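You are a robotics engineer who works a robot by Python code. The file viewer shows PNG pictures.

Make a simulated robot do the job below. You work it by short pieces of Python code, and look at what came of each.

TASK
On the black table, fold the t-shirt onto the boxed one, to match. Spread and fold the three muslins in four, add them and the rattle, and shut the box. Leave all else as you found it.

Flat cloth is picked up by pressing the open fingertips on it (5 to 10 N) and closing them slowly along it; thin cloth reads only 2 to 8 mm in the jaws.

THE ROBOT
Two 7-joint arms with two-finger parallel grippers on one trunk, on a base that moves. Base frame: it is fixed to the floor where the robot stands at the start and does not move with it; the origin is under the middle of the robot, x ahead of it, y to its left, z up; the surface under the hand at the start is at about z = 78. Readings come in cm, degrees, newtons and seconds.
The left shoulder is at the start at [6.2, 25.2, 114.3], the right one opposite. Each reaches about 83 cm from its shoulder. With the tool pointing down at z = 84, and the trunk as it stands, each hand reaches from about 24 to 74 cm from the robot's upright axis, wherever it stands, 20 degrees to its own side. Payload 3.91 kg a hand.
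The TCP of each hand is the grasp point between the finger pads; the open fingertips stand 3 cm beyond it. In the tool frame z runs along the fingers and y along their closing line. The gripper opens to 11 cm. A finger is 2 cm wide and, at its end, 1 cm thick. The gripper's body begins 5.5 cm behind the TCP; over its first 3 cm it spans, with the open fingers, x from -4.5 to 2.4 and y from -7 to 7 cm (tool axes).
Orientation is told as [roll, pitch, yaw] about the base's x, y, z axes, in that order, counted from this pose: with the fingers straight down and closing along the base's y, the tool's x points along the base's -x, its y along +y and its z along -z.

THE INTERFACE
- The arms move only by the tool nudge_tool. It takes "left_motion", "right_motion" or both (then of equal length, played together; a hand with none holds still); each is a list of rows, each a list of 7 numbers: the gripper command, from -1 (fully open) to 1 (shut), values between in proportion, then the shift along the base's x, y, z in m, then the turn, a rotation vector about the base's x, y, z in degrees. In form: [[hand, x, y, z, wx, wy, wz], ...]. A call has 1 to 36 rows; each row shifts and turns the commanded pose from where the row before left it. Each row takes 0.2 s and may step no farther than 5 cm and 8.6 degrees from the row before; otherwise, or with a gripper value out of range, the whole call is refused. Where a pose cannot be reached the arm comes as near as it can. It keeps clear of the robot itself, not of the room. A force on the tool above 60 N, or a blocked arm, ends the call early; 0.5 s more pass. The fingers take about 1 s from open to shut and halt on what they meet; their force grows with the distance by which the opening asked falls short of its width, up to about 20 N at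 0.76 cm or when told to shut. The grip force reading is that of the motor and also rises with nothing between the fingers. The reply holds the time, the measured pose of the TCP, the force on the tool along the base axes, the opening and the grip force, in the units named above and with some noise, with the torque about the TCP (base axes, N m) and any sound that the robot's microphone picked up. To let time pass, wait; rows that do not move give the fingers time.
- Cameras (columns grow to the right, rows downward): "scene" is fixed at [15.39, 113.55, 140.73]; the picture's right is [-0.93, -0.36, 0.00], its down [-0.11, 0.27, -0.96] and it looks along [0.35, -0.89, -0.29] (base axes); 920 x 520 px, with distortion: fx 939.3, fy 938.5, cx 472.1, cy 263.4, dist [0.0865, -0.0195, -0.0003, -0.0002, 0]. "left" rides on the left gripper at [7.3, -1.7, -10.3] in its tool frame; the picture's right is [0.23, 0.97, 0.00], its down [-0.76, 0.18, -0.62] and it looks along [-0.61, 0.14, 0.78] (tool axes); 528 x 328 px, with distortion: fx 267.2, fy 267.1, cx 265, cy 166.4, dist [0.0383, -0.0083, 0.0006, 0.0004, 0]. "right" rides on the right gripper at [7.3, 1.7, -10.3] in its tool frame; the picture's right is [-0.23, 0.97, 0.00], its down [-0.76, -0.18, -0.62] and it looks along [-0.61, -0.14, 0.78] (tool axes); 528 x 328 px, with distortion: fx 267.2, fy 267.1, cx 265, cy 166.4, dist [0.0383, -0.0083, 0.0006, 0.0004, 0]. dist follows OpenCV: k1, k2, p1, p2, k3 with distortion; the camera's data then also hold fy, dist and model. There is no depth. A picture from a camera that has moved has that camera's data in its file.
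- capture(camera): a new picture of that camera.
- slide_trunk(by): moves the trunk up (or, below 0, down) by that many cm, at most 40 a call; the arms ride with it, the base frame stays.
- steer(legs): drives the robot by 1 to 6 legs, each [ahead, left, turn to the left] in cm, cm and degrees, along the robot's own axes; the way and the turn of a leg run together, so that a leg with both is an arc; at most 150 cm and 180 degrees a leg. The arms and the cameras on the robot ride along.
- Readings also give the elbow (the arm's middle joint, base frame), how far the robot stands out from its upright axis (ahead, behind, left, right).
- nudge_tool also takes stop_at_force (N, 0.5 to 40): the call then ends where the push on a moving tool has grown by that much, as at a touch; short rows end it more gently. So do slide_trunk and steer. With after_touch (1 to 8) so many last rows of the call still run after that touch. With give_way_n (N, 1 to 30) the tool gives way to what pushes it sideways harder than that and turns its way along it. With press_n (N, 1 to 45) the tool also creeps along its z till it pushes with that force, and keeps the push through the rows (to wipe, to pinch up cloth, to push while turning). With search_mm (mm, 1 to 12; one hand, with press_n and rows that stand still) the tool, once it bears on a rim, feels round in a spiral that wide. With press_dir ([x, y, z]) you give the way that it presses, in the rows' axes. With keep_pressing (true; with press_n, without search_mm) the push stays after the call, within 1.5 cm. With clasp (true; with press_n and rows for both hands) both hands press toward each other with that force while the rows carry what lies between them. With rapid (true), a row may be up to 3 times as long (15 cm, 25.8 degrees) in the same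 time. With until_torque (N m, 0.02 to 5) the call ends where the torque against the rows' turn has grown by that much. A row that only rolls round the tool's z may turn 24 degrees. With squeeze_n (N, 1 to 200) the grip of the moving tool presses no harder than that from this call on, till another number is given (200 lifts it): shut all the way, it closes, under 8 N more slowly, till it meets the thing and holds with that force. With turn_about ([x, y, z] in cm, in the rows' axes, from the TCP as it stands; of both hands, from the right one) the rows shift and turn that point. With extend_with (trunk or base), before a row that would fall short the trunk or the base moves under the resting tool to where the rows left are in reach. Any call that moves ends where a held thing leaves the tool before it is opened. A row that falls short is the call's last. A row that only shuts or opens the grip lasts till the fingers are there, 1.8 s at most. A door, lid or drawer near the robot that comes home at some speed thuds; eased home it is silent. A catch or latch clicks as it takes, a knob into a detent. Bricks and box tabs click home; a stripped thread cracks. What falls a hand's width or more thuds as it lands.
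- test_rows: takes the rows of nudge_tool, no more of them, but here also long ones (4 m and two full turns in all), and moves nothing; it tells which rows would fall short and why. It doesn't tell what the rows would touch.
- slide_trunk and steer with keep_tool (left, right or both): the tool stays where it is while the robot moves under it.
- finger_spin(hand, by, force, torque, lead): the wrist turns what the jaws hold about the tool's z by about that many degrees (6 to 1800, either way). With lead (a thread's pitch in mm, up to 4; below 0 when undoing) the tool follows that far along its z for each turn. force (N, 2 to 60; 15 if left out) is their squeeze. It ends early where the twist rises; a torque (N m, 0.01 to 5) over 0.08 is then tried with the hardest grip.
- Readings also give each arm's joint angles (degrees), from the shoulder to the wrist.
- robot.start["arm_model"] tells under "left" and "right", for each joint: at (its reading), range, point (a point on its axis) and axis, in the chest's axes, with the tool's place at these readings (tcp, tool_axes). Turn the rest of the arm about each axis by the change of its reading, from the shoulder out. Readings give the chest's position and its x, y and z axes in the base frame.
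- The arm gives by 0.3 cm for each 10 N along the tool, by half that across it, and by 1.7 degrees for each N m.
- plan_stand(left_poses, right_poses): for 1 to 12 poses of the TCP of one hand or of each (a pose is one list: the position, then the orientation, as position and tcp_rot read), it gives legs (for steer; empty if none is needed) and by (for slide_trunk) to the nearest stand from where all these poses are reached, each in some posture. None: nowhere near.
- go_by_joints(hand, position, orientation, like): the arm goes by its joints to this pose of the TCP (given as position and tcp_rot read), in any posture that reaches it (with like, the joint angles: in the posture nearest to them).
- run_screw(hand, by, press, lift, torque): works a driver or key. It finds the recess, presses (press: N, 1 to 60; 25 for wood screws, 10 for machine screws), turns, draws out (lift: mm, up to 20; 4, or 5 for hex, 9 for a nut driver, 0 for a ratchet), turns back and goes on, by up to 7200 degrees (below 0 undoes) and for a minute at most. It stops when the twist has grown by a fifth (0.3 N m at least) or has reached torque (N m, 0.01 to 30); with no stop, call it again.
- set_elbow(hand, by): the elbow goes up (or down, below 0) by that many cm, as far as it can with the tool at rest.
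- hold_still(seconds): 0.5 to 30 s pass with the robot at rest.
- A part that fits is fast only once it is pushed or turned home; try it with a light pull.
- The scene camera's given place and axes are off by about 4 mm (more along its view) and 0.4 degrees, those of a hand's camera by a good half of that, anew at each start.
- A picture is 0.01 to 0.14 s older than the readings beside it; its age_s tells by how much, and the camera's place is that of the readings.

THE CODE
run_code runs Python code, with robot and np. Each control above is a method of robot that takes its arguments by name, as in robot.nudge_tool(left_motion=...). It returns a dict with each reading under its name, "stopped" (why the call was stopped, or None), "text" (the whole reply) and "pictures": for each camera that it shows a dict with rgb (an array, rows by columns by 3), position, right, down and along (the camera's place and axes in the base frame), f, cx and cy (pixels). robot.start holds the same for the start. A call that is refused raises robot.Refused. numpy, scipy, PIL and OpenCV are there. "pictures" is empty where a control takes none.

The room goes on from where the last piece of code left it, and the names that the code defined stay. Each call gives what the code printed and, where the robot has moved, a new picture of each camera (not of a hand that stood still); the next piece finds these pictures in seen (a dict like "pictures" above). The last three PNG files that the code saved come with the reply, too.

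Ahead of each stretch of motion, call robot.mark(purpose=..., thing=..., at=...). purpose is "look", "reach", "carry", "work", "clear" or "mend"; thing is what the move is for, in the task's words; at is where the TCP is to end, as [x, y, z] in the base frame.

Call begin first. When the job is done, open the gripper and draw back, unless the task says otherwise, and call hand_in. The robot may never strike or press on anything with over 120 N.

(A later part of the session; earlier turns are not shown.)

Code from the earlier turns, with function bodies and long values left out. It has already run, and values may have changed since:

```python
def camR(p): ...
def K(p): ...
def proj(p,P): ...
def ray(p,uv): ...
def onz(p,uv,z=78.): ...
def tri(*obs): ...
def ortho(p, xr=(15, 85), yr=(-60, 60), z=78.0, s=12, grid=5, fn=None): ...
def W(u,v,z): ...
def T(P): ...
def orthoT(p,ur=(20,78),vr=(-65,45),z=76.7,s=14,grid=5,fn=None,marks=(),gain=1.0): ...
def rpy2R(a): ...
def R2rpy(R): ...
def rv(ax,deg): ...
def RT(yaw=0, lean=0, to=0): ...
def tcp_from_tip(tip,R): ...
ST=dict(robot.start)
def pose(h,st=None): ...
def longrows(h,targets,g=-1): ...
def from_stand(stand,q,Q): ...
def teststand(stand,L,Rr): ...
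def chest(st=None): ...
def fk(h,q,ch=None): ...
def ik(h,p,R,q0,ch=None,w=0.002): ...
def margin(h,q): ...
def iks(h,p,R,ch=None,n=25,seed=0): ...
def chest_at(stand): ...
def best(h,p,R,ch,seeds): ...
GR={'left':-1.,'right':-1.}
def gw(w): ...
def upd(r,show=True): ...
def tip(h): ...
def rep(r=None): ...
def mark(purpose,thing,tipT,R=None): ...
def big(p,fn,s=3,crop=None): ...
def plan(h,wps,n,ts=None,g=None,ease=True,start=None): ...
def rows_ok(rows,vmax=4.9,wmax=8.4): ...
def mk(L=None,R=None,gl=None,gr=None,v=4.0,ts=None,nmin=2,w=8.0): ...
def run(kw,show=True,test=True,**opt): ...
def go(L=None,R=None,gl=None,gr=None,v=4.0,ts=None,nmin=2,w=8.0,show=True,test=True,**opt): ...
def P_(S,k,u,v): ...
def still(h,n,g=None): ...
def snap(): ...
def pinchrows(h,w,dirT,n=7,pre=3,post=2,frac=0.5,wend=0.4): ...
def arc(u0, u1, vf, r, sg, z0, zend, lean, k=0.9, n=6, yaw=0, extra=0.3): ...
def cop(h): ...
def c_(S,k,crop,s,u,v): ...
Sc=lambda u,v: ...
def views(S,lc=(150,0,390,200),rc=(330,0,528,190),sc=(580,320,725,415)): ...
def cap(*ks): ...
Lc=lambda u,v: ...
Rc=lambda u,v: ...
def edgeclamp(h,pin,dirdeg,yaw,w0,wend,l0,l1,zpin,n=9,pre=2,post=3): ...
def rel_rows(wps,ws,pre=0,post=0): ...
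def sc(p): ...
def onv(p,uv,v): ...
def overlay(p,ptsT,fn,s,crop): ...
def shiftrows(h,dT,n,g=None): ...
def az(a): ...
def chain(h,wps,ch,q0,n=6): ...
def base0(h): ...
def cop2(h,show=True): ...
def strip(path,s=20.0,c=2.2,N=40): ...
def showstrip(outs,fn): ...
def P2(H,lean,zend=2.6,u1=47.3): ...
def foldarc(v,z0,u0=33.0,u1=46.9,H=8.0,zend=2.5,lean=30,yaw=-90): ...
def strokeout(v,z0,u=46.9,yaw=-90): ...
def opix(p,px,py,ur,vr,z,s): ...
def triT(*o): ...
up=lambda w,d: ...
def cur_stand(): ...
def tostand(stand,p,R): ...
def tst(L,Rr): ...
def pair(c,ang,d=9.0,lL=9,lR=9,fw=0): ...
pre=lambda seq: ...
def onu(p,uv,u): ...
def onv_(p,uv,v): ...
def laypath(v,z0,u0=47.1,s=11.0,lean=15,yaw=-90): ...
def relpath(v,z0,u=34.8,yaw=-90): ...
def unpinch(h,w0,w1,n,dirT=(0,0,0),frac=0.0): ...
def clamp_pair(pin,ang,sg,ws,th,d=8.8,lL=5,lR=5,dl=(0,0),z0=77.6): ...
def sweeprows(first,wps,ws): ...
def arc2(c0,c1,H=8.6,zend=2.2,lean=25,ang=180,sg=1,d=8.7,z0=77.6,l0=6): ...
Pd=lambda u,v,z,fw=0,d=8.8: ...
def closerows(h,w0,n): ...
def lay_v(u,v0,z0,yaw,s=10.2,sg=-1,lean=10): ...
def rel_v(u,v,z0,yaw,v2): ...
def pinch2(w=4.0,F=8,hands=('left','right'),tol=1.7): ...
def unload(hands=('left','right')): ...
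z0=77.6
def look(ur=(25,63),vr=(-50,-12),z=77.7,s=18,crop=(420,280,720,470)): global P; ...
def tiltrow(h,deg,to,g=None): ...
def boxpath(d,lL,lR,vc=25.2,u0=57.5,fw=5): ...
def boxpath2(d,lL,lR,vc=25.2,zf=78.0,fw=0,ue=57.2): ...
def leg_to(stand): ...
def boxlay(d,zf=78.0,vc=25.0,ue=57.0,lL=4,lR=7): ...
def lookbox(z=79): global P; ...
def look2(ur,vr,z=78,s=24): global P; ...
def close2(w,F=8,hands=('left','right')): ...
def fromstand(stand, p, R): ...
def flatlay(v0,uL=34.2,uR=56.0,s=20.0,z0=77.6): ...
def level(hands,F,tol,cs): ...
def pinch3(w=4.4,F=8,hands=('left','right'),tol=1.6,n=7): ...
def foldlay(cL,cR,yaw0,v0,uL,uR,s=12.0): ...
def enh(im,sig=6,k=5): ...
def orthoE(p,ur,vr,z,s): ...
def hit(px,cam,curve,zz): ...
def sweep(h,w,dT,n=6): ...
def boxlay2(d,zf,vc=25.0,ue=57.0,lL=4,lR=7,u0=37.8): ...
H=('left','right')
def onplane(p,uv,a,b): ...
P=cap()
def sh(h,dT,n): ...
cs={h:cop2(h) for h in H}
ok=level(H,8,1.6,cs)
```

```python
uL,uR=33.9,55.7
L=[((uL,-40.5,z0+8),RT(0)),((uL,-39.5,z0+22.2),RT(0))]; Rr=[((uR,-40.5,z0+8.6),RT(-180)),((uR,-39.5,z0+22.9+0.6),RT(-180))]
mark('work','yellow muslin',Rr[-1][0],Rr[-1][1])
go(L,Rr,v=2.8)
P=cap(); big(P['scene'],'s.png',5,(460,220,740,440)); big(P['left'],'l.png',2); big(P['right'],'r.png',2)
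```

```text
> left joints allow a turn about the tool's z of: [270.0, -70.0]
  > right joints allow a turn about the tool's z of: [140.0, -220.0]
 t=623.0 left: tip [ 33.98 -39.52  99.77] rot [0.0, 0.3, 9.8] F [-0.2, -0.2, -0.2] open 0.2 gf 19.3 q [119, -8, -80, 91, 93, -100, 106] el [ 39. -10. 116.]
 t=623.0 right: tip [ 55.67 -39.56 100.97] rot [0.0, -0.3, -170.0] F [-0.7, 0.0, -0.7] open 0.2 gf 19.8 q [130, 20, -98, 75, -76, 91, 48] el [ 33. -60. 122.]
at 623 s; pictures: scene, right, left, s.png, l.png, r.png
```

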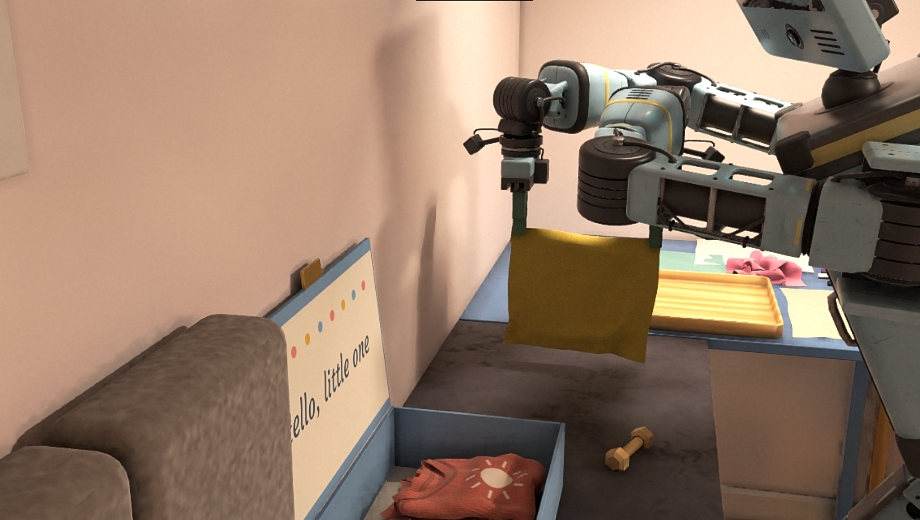

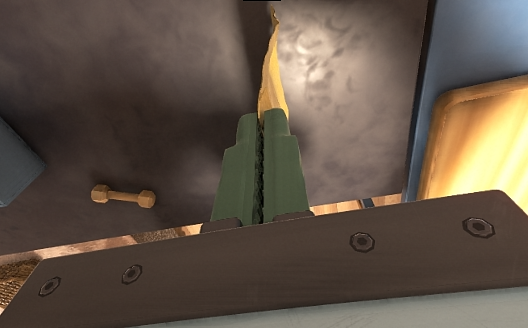

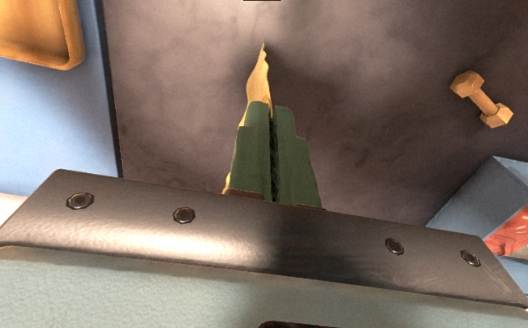

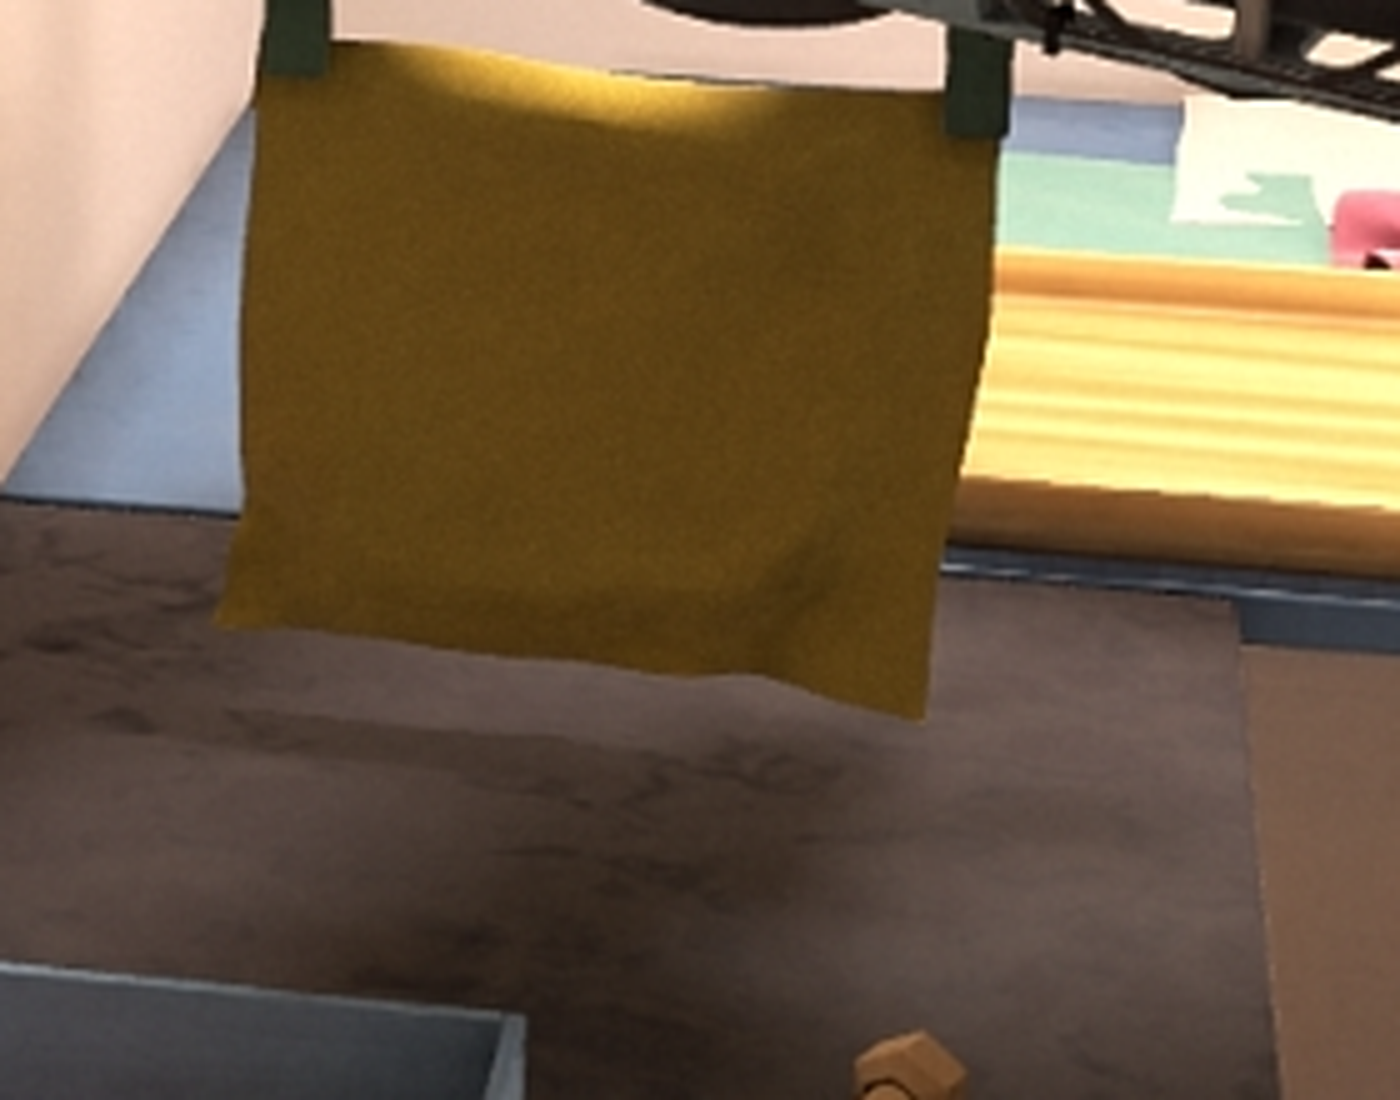

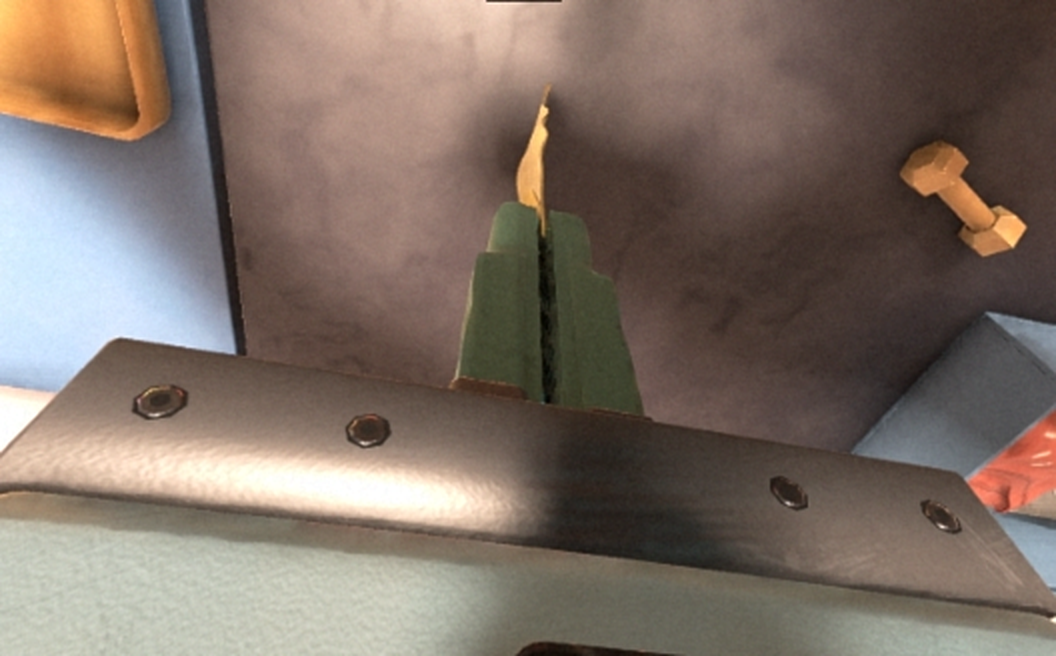

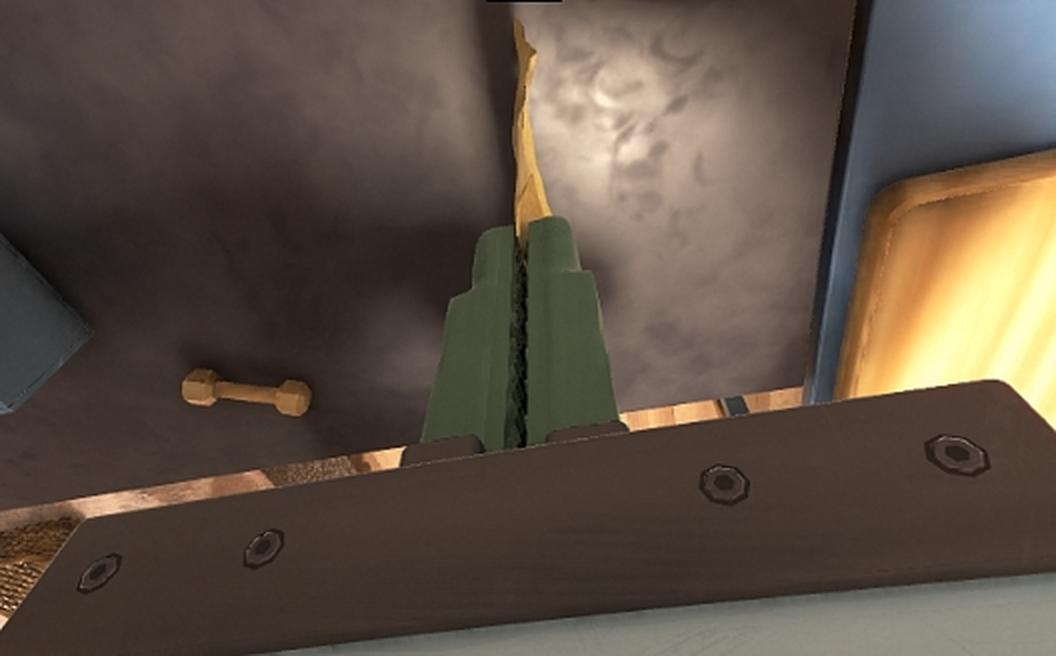

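```python
import time
a,b=tip('left'),tip('right')
print([onplane(P['scene'],(460+q[0]/5,220+q[1]/5),a,b) for q in [(215,627),(923,720),(297,76),(977,136)]])
time.sleep(1.5)
P=cap(); big(P['scene'],'s.png',5,(460,220,740,440)); big(P['left'],'l.png',2); big(P['right'],'r.png',2)
for h,u in(('left',33.5),('right',57)):
    print([np.round(proj(P[h],W(u,v,80.5)),0) for v in(-38.5,-39.5,-40.5)])
```

```text
[array([ 59.1, -39.6,  79.7]), array([ 35.1, -39.5,  78.3]), array([ 56.6, -39.6,  99.5]), array([ 34.5, -39.5,  98.7])]
[array([275.,  37.]), array([266.,  34.]), array([257.,  32.])]
[array([253.,  24.]), array([262.,  21.]), array([270.,  19.])]
at 625 s; pictures: s.png, l.png, r.png
```

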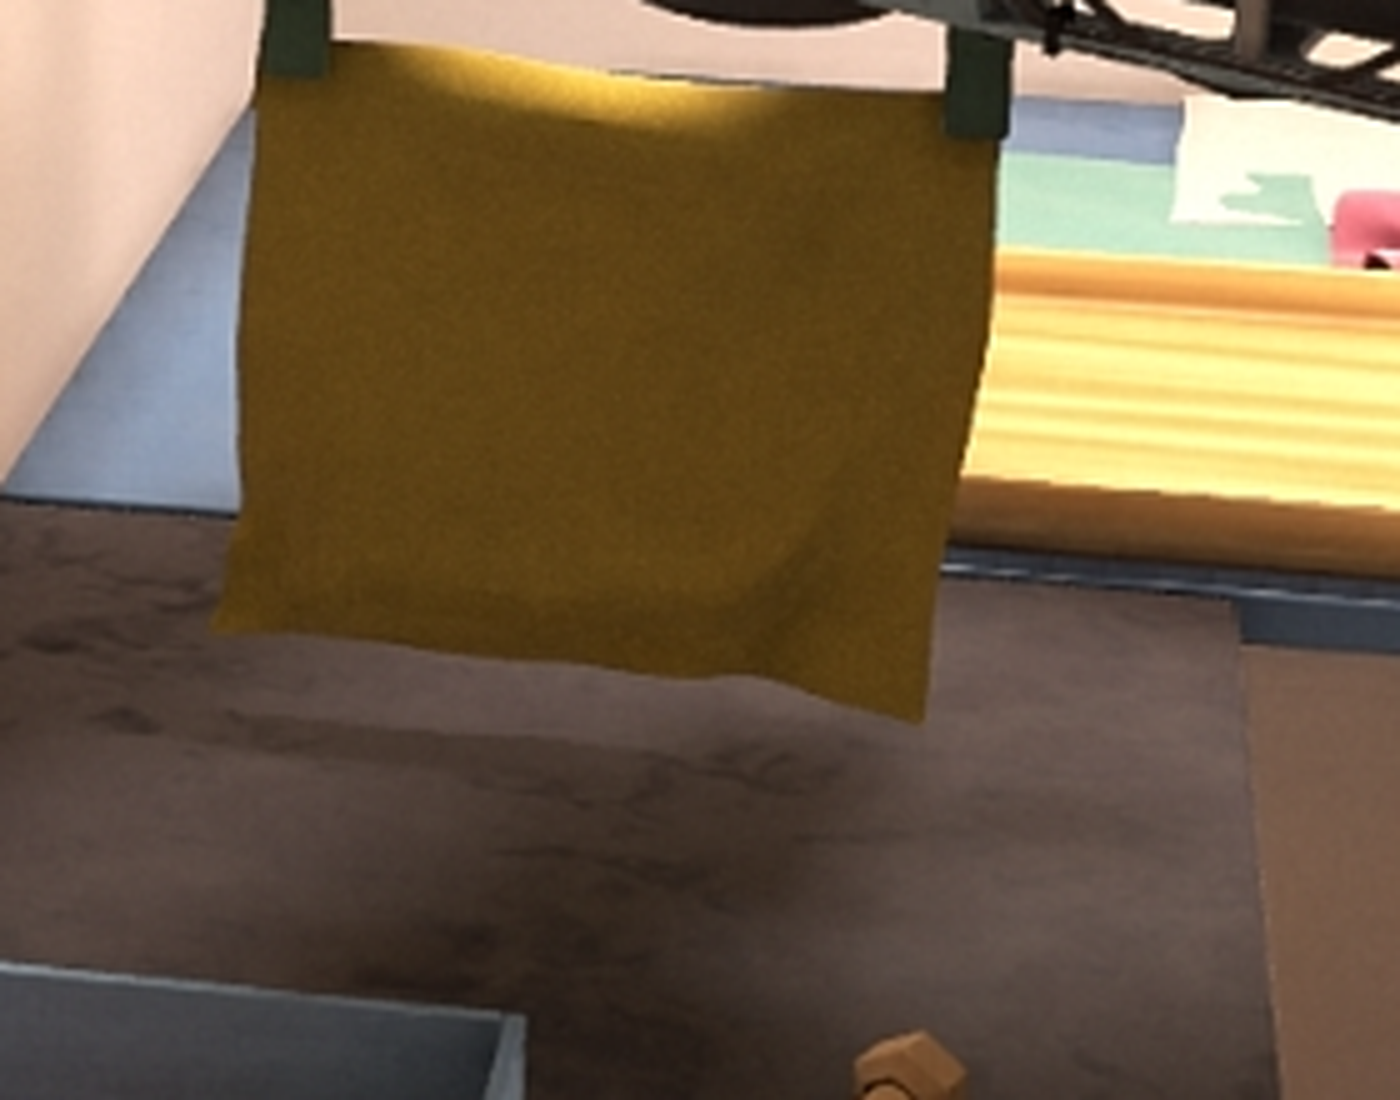

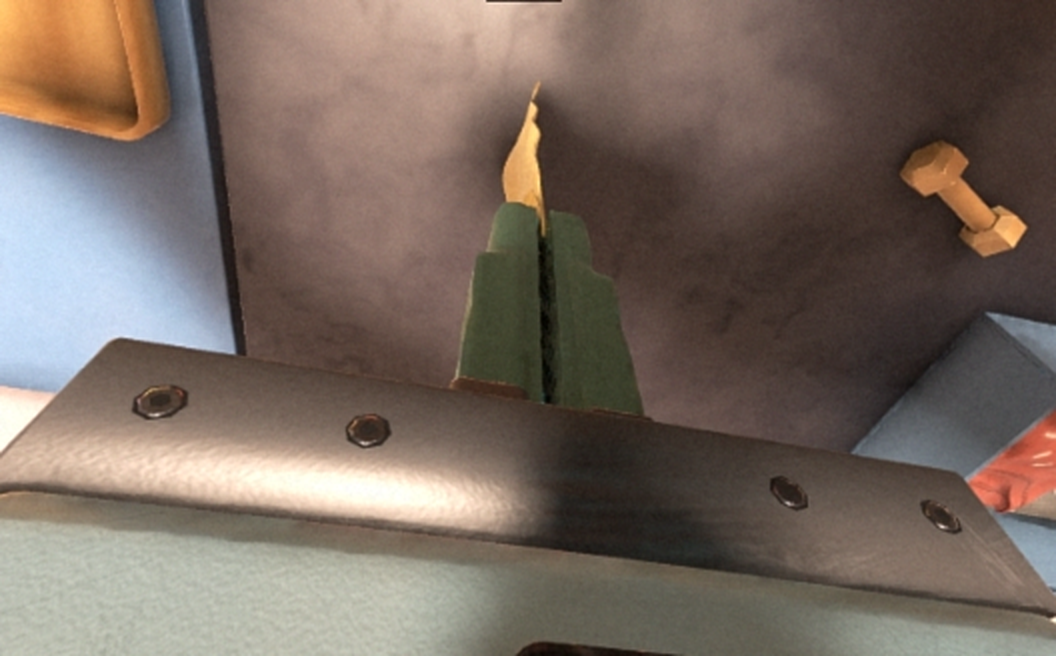

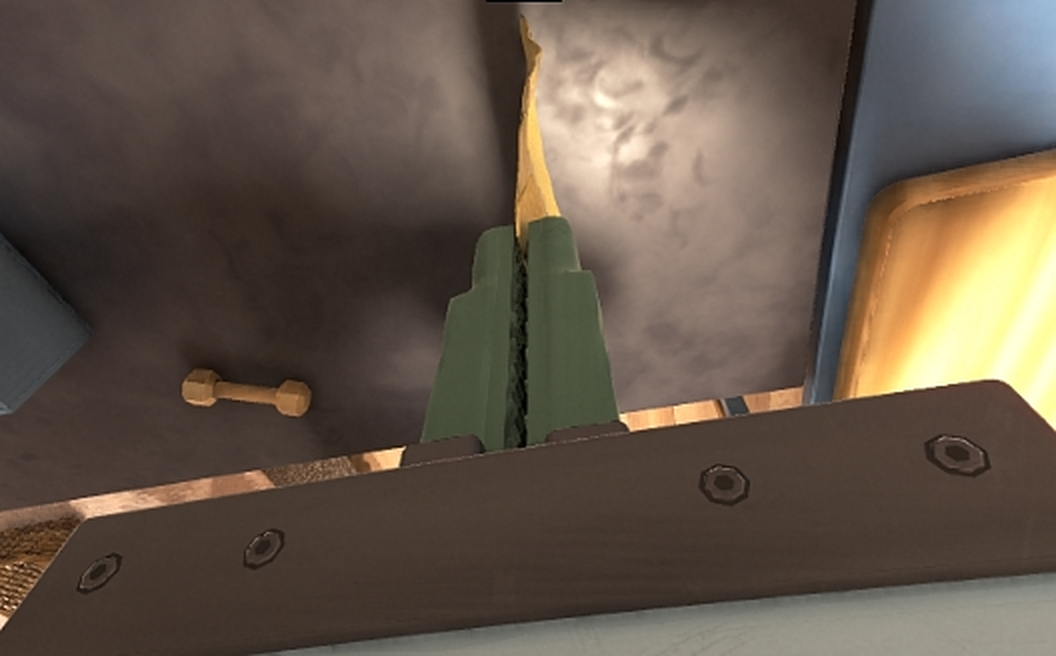

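```python
path=[(-39,20.7,0,-0.5),(-36,18.6,0,-0.4),(-30.3,12.4,2,-0.2),(-24.2,6,4,0),(-21.4,3.6,4,0)]
L=[((uL,v,z0+h),RT(0,l,-90)) for v,h,l,dz in path]; Rr=[((uR,v,z0+h+0.6+dz),RT(-180,l,-90)) for v,h,l,dz in path]
mark('work','yellow muslin',Rr[-1][0],Rr[-1][1])
go(L,Rr,v=2.4)
look((25,63),(-50,-12),77.7,18)
```

```text
> left joints allow a turn about the tool's z of: [280.0, -70.0]
  > right joints allow a turn about the tool's z of: [120.0, -220.0]
 t=628.5 left: tip [ 33.78 -21.38  81.18] rot [-3.6, -0.1, 9.9] F [-0.3, -0.2, 0.3] open 0.2 gf 20.3 q [101, 26, -97, 124, 70, -83, 105] el [ 39.  10. 106.]
 t=628.5 right: tip [ 55.7  -21.37  81.8 ] rot [3.8, 0.3, -170.2] F [-0.5, -0.1, -0.5] open 0.2 gf 19.7 q [111, -12, -106, 47, -86, 79, 54] el [ 35. -42. 111.]
at 628 s; pictures: scene, right, left, s.png, o.png
```

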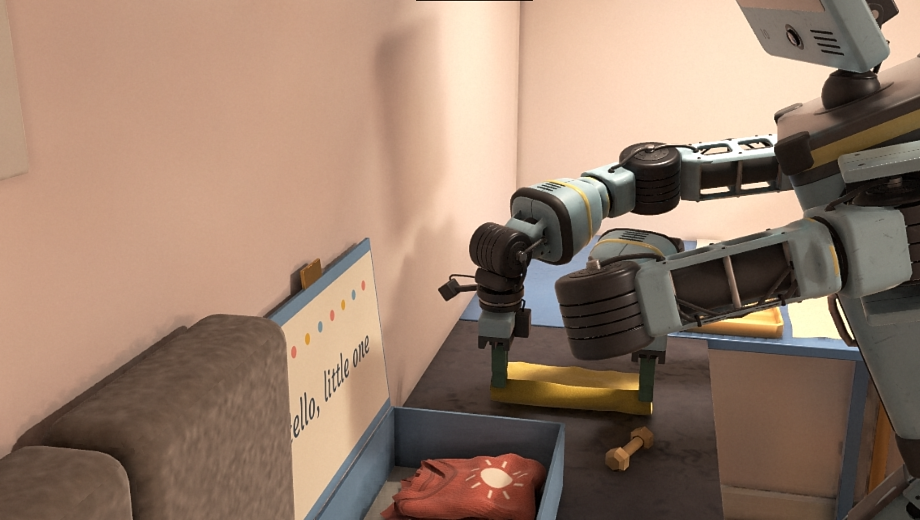

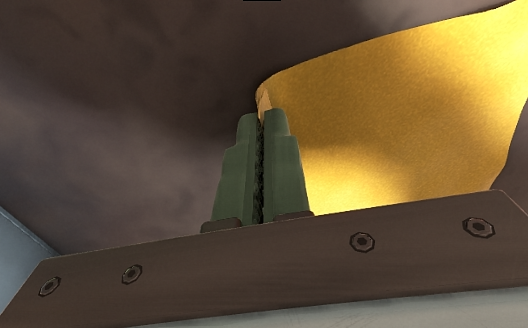

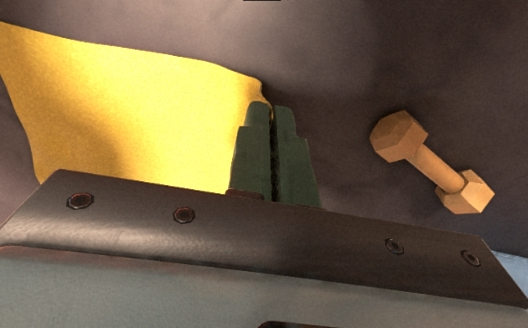

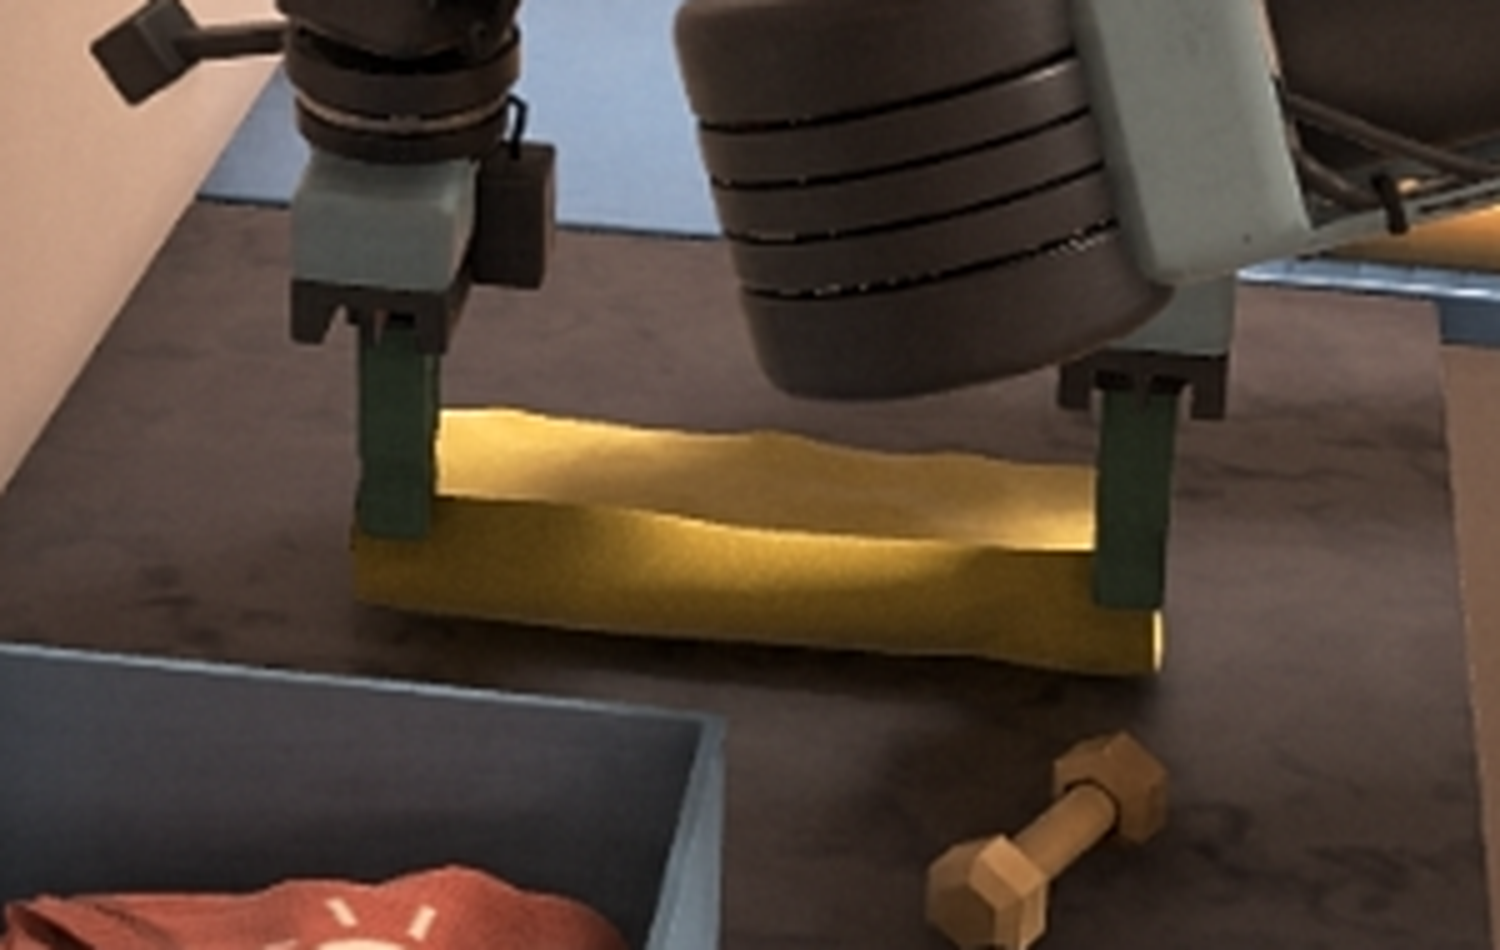

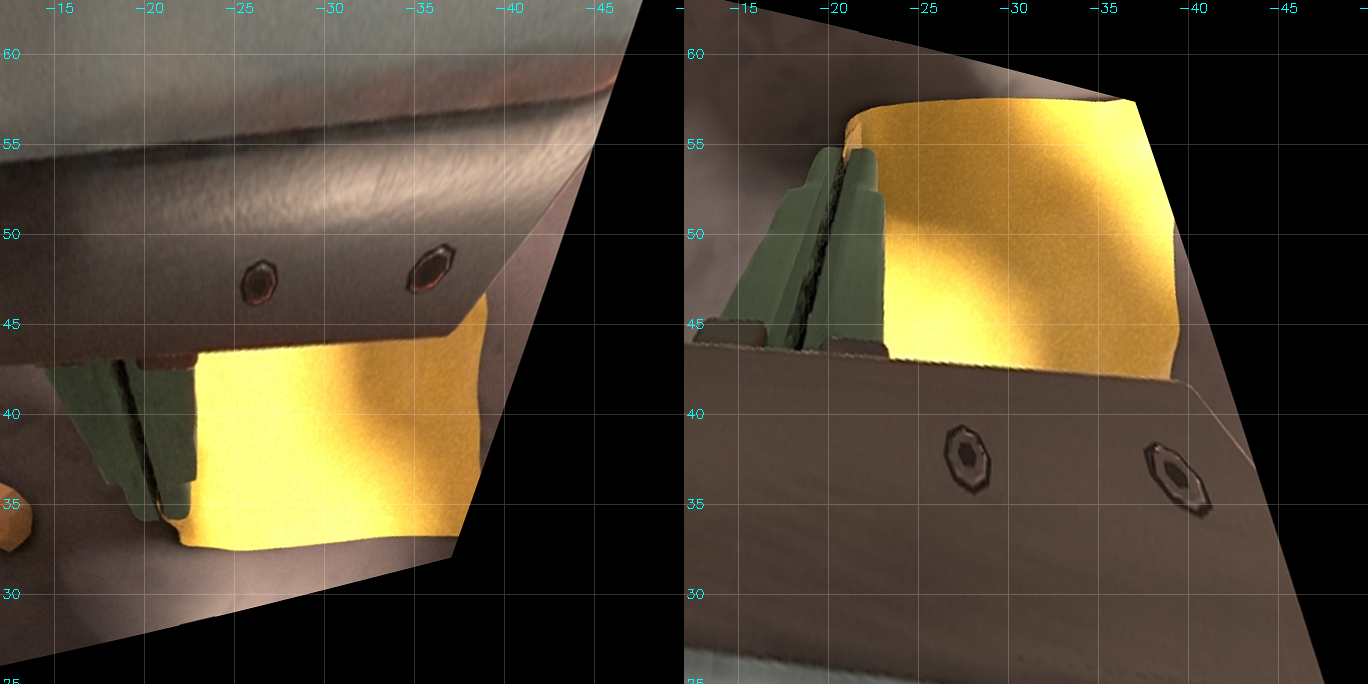

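```python
path=[(-23.4,6.8,0,0.05),(-27.8,9.1,0,0.15),(-32.3,7,0,0.25),(-35.4,3.9,-2,0.3),(-36.2,2.3,-3,0.3),(-36.1,1.3,-1.5,0.3),(-35.85,0.55,1.0,0.3)]
L=[((uL+du,v,z0+h),RT(0,l,90)) for v,h,l,du in path]; Rr=[((uR+du*1.3,v,z0+h+0.6),RT(-180,l,90)) for v,h,l,du in path]
mark('work','yellow muslin',Rr[-1][0],Rr[-1][1])
go(L,Rr,ts=[.14,.32,.5,.68,.8,.9,1],nmin=17)
look((25,63),(-50,-12),77.8,18)
```

```text
> left joints allow a turn about the tool's z of: [270.0, -90.0]
  > right joints allow a turn about the tool's z of: [120.0, -220.0]
 t=632.3 left: tip [ 34.27 -35.85  78.14] rot [0.7, 0.4, 9.9] F [-0.6, -0.5, -0.1] open 0.2 gf 20.4 q [99, -2, -98, 94, 73, -84, 104] el [ 39.  -6. 104.]
 t=632.3 right: tip [ 56.11 -35.86  78.77] rot [-1.0, 0.1, -169.9] F [-0.8, 0.0, -0.4] open 0.2 gf 19.9 q [111, 13, -106, 68, -88, 71, 50] el [ 35. -57. 110.]
at 632 s; pictures: scene, right, left, s.png, o.png
```

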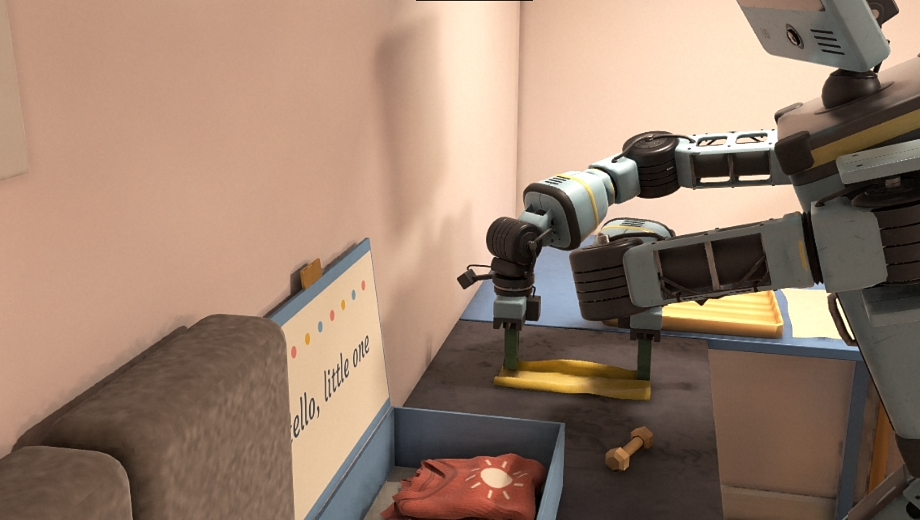

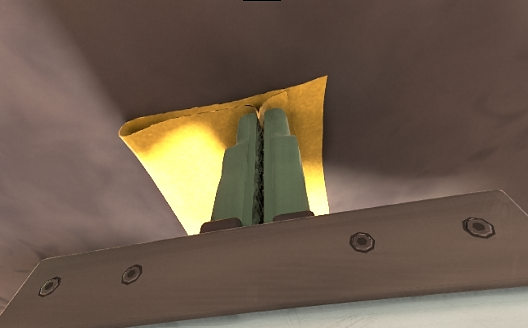

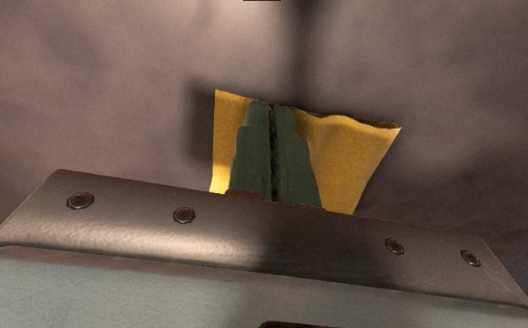

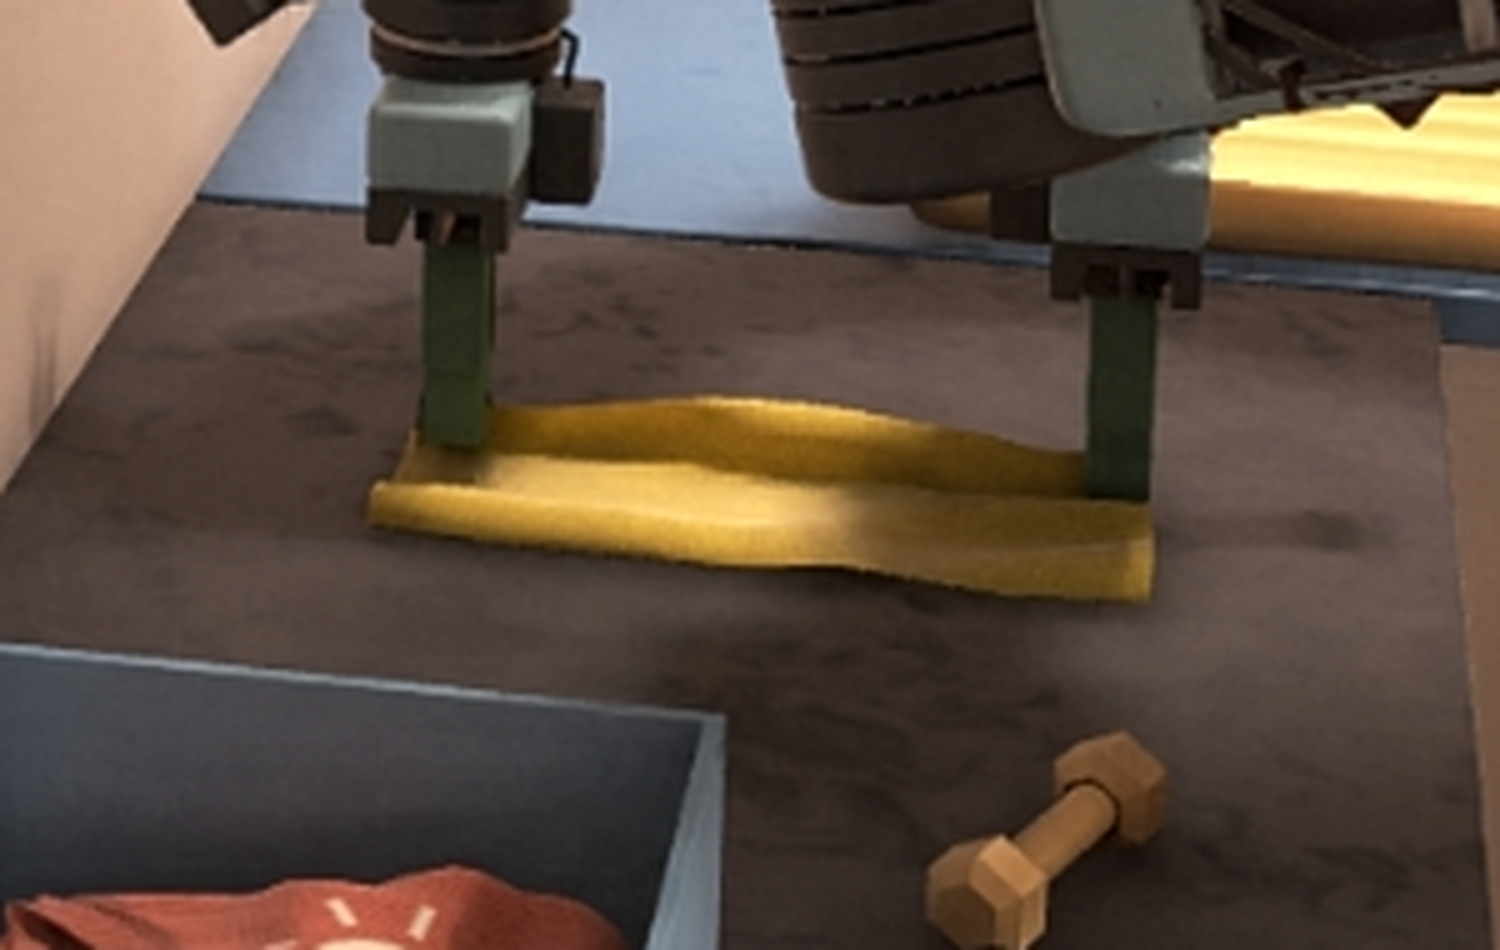

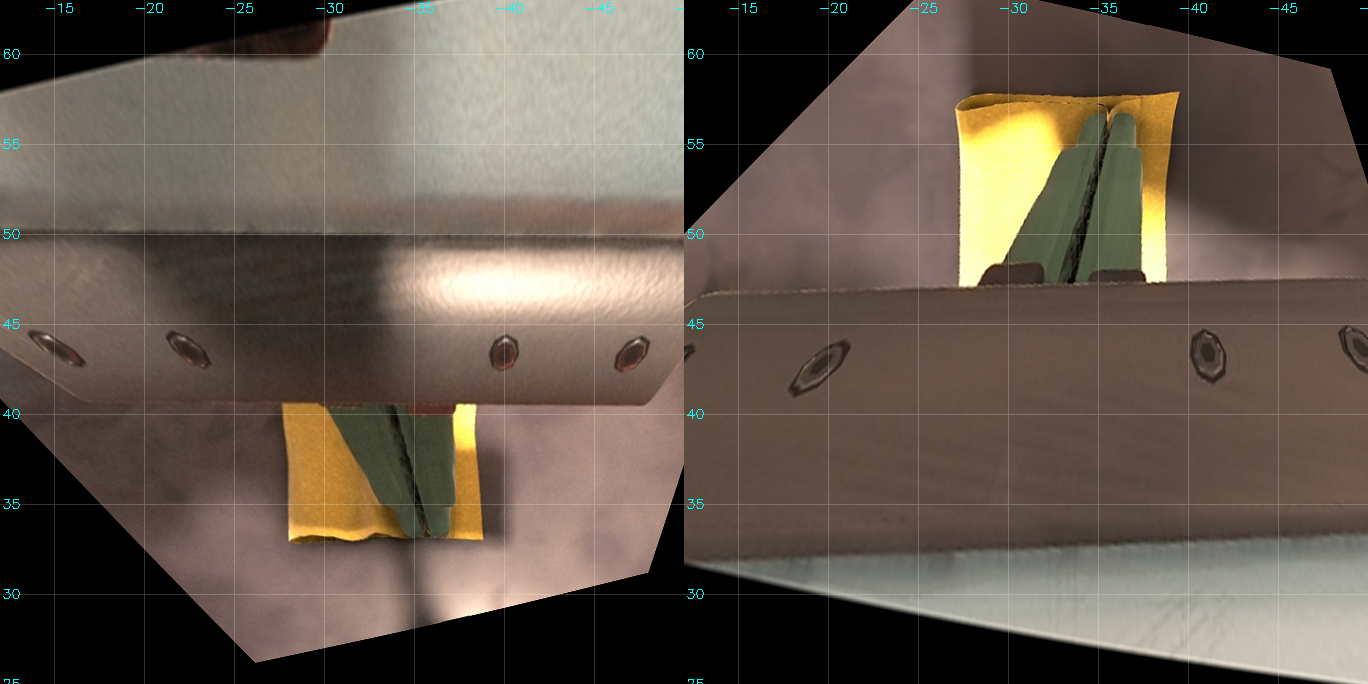

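```python
big(P['left'],'l.png',8,(195,60,355,180)); big(P['right'],'r.png',8,(190,60,350,180))
```

```text
at 632 s; pictures: l.png, r.png
```

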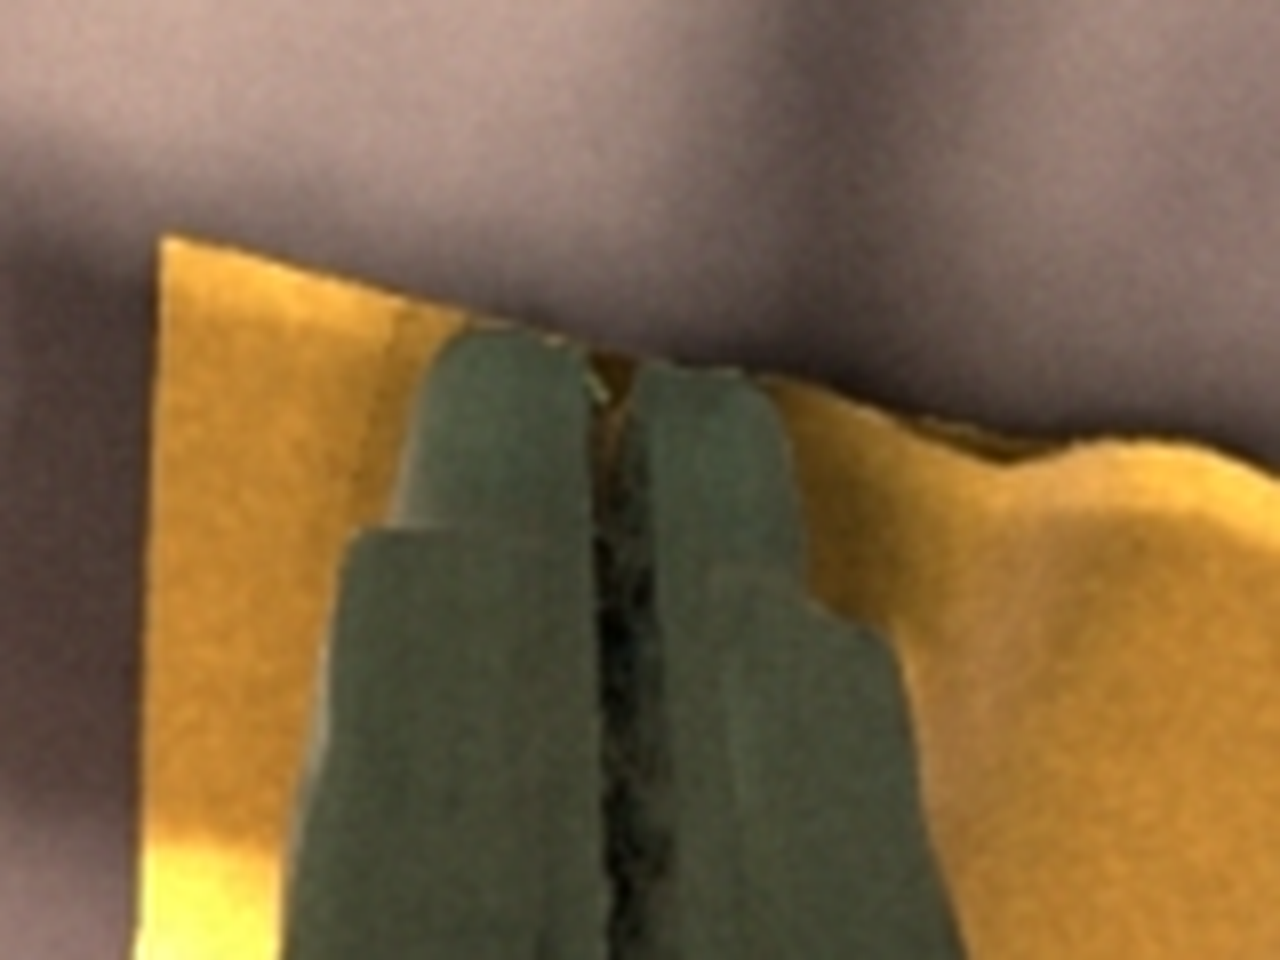

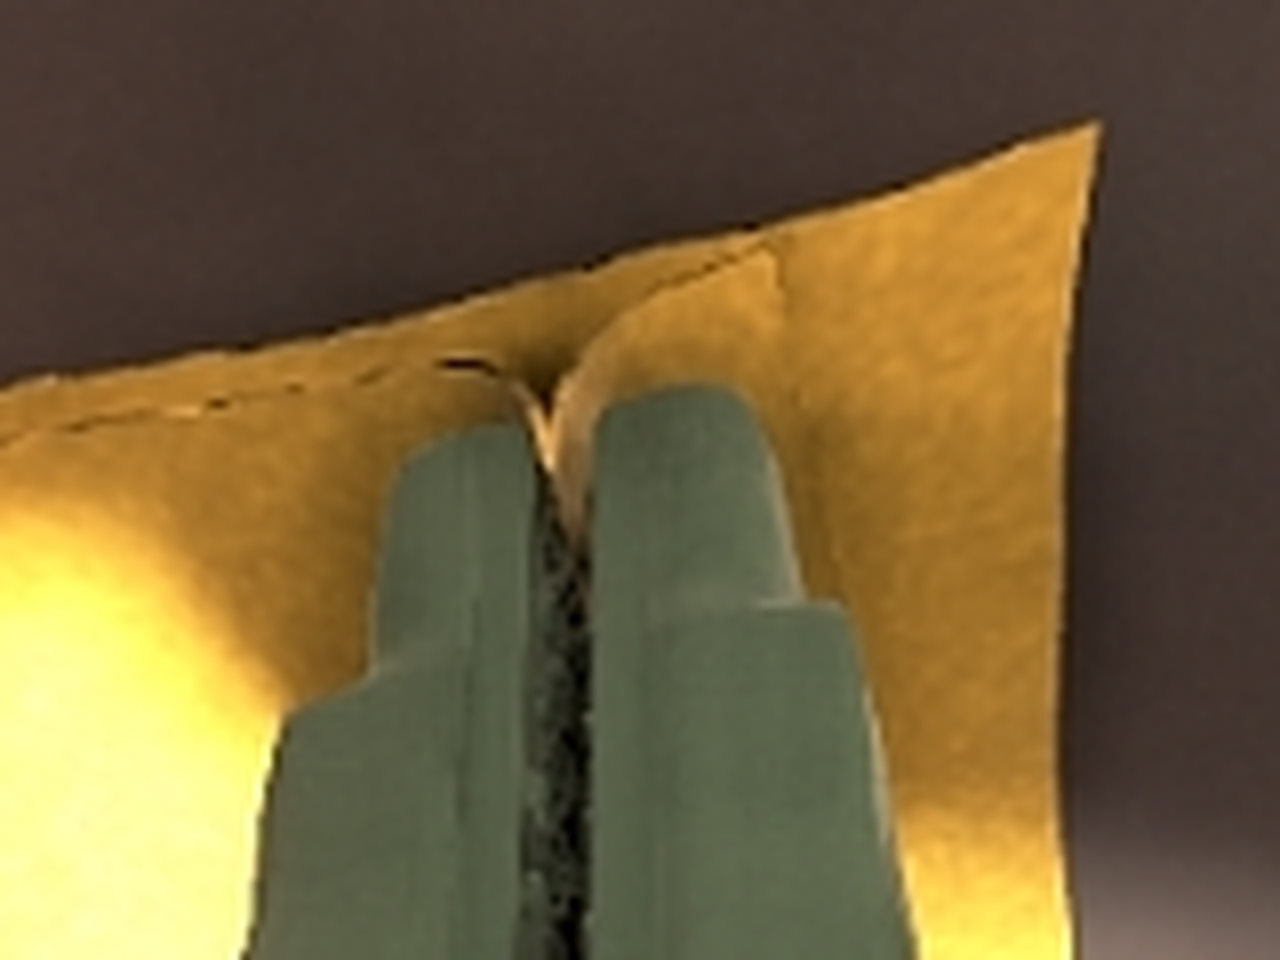

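```python
mark('work','yellow muslin',(56.1,-33.95,78.4),RT(-180))
for h in H: base0(h)
run({h+'_motion':still(h,4) for h in H},show=False,test=False,press_n=5,keep_pressing=True)
run({h+'_motion':unpinch(h,0.2,4.0,7,az(90),0.5)+still(h,1,4.0) for h in H},test=False,press_n=5,keep_pressing=True)
look((25,63),(-50,-12),77.8,18); big(P['left'],'l.png',4,(150,50,440,230)); big(P['right'],'r.png',4,(80,50,400,240))
```

```text
> left joints allow a turn about the tool's z of: [280.0, -90.0]
  > right joints allow a turn about the tool's z of: [120.0, -220.0]
 t=635.2 left: tip [ 34.23 -34.12  77.78] rot [0.4, -0.1, 10.0] F [-0.2, -2.0, 6.5] open 4.0 gf 0.4 q [99, 1, -99, 98, 72, -84, 105] el [ 39.  -4. 104.]
 t=635.2 right: tip [ 56.12 -34.03  78.37] rot [-0.5, 0.0, -169.8] F [-1.0, -1.4, 5.0] open 4.0 gf 0.2 q [110, 10, -106, 65, -88, 71, 50] el [ 35. -55. 110.]
at 635 s; pictures: scene, right, left, o.png, l.png, r.png
```

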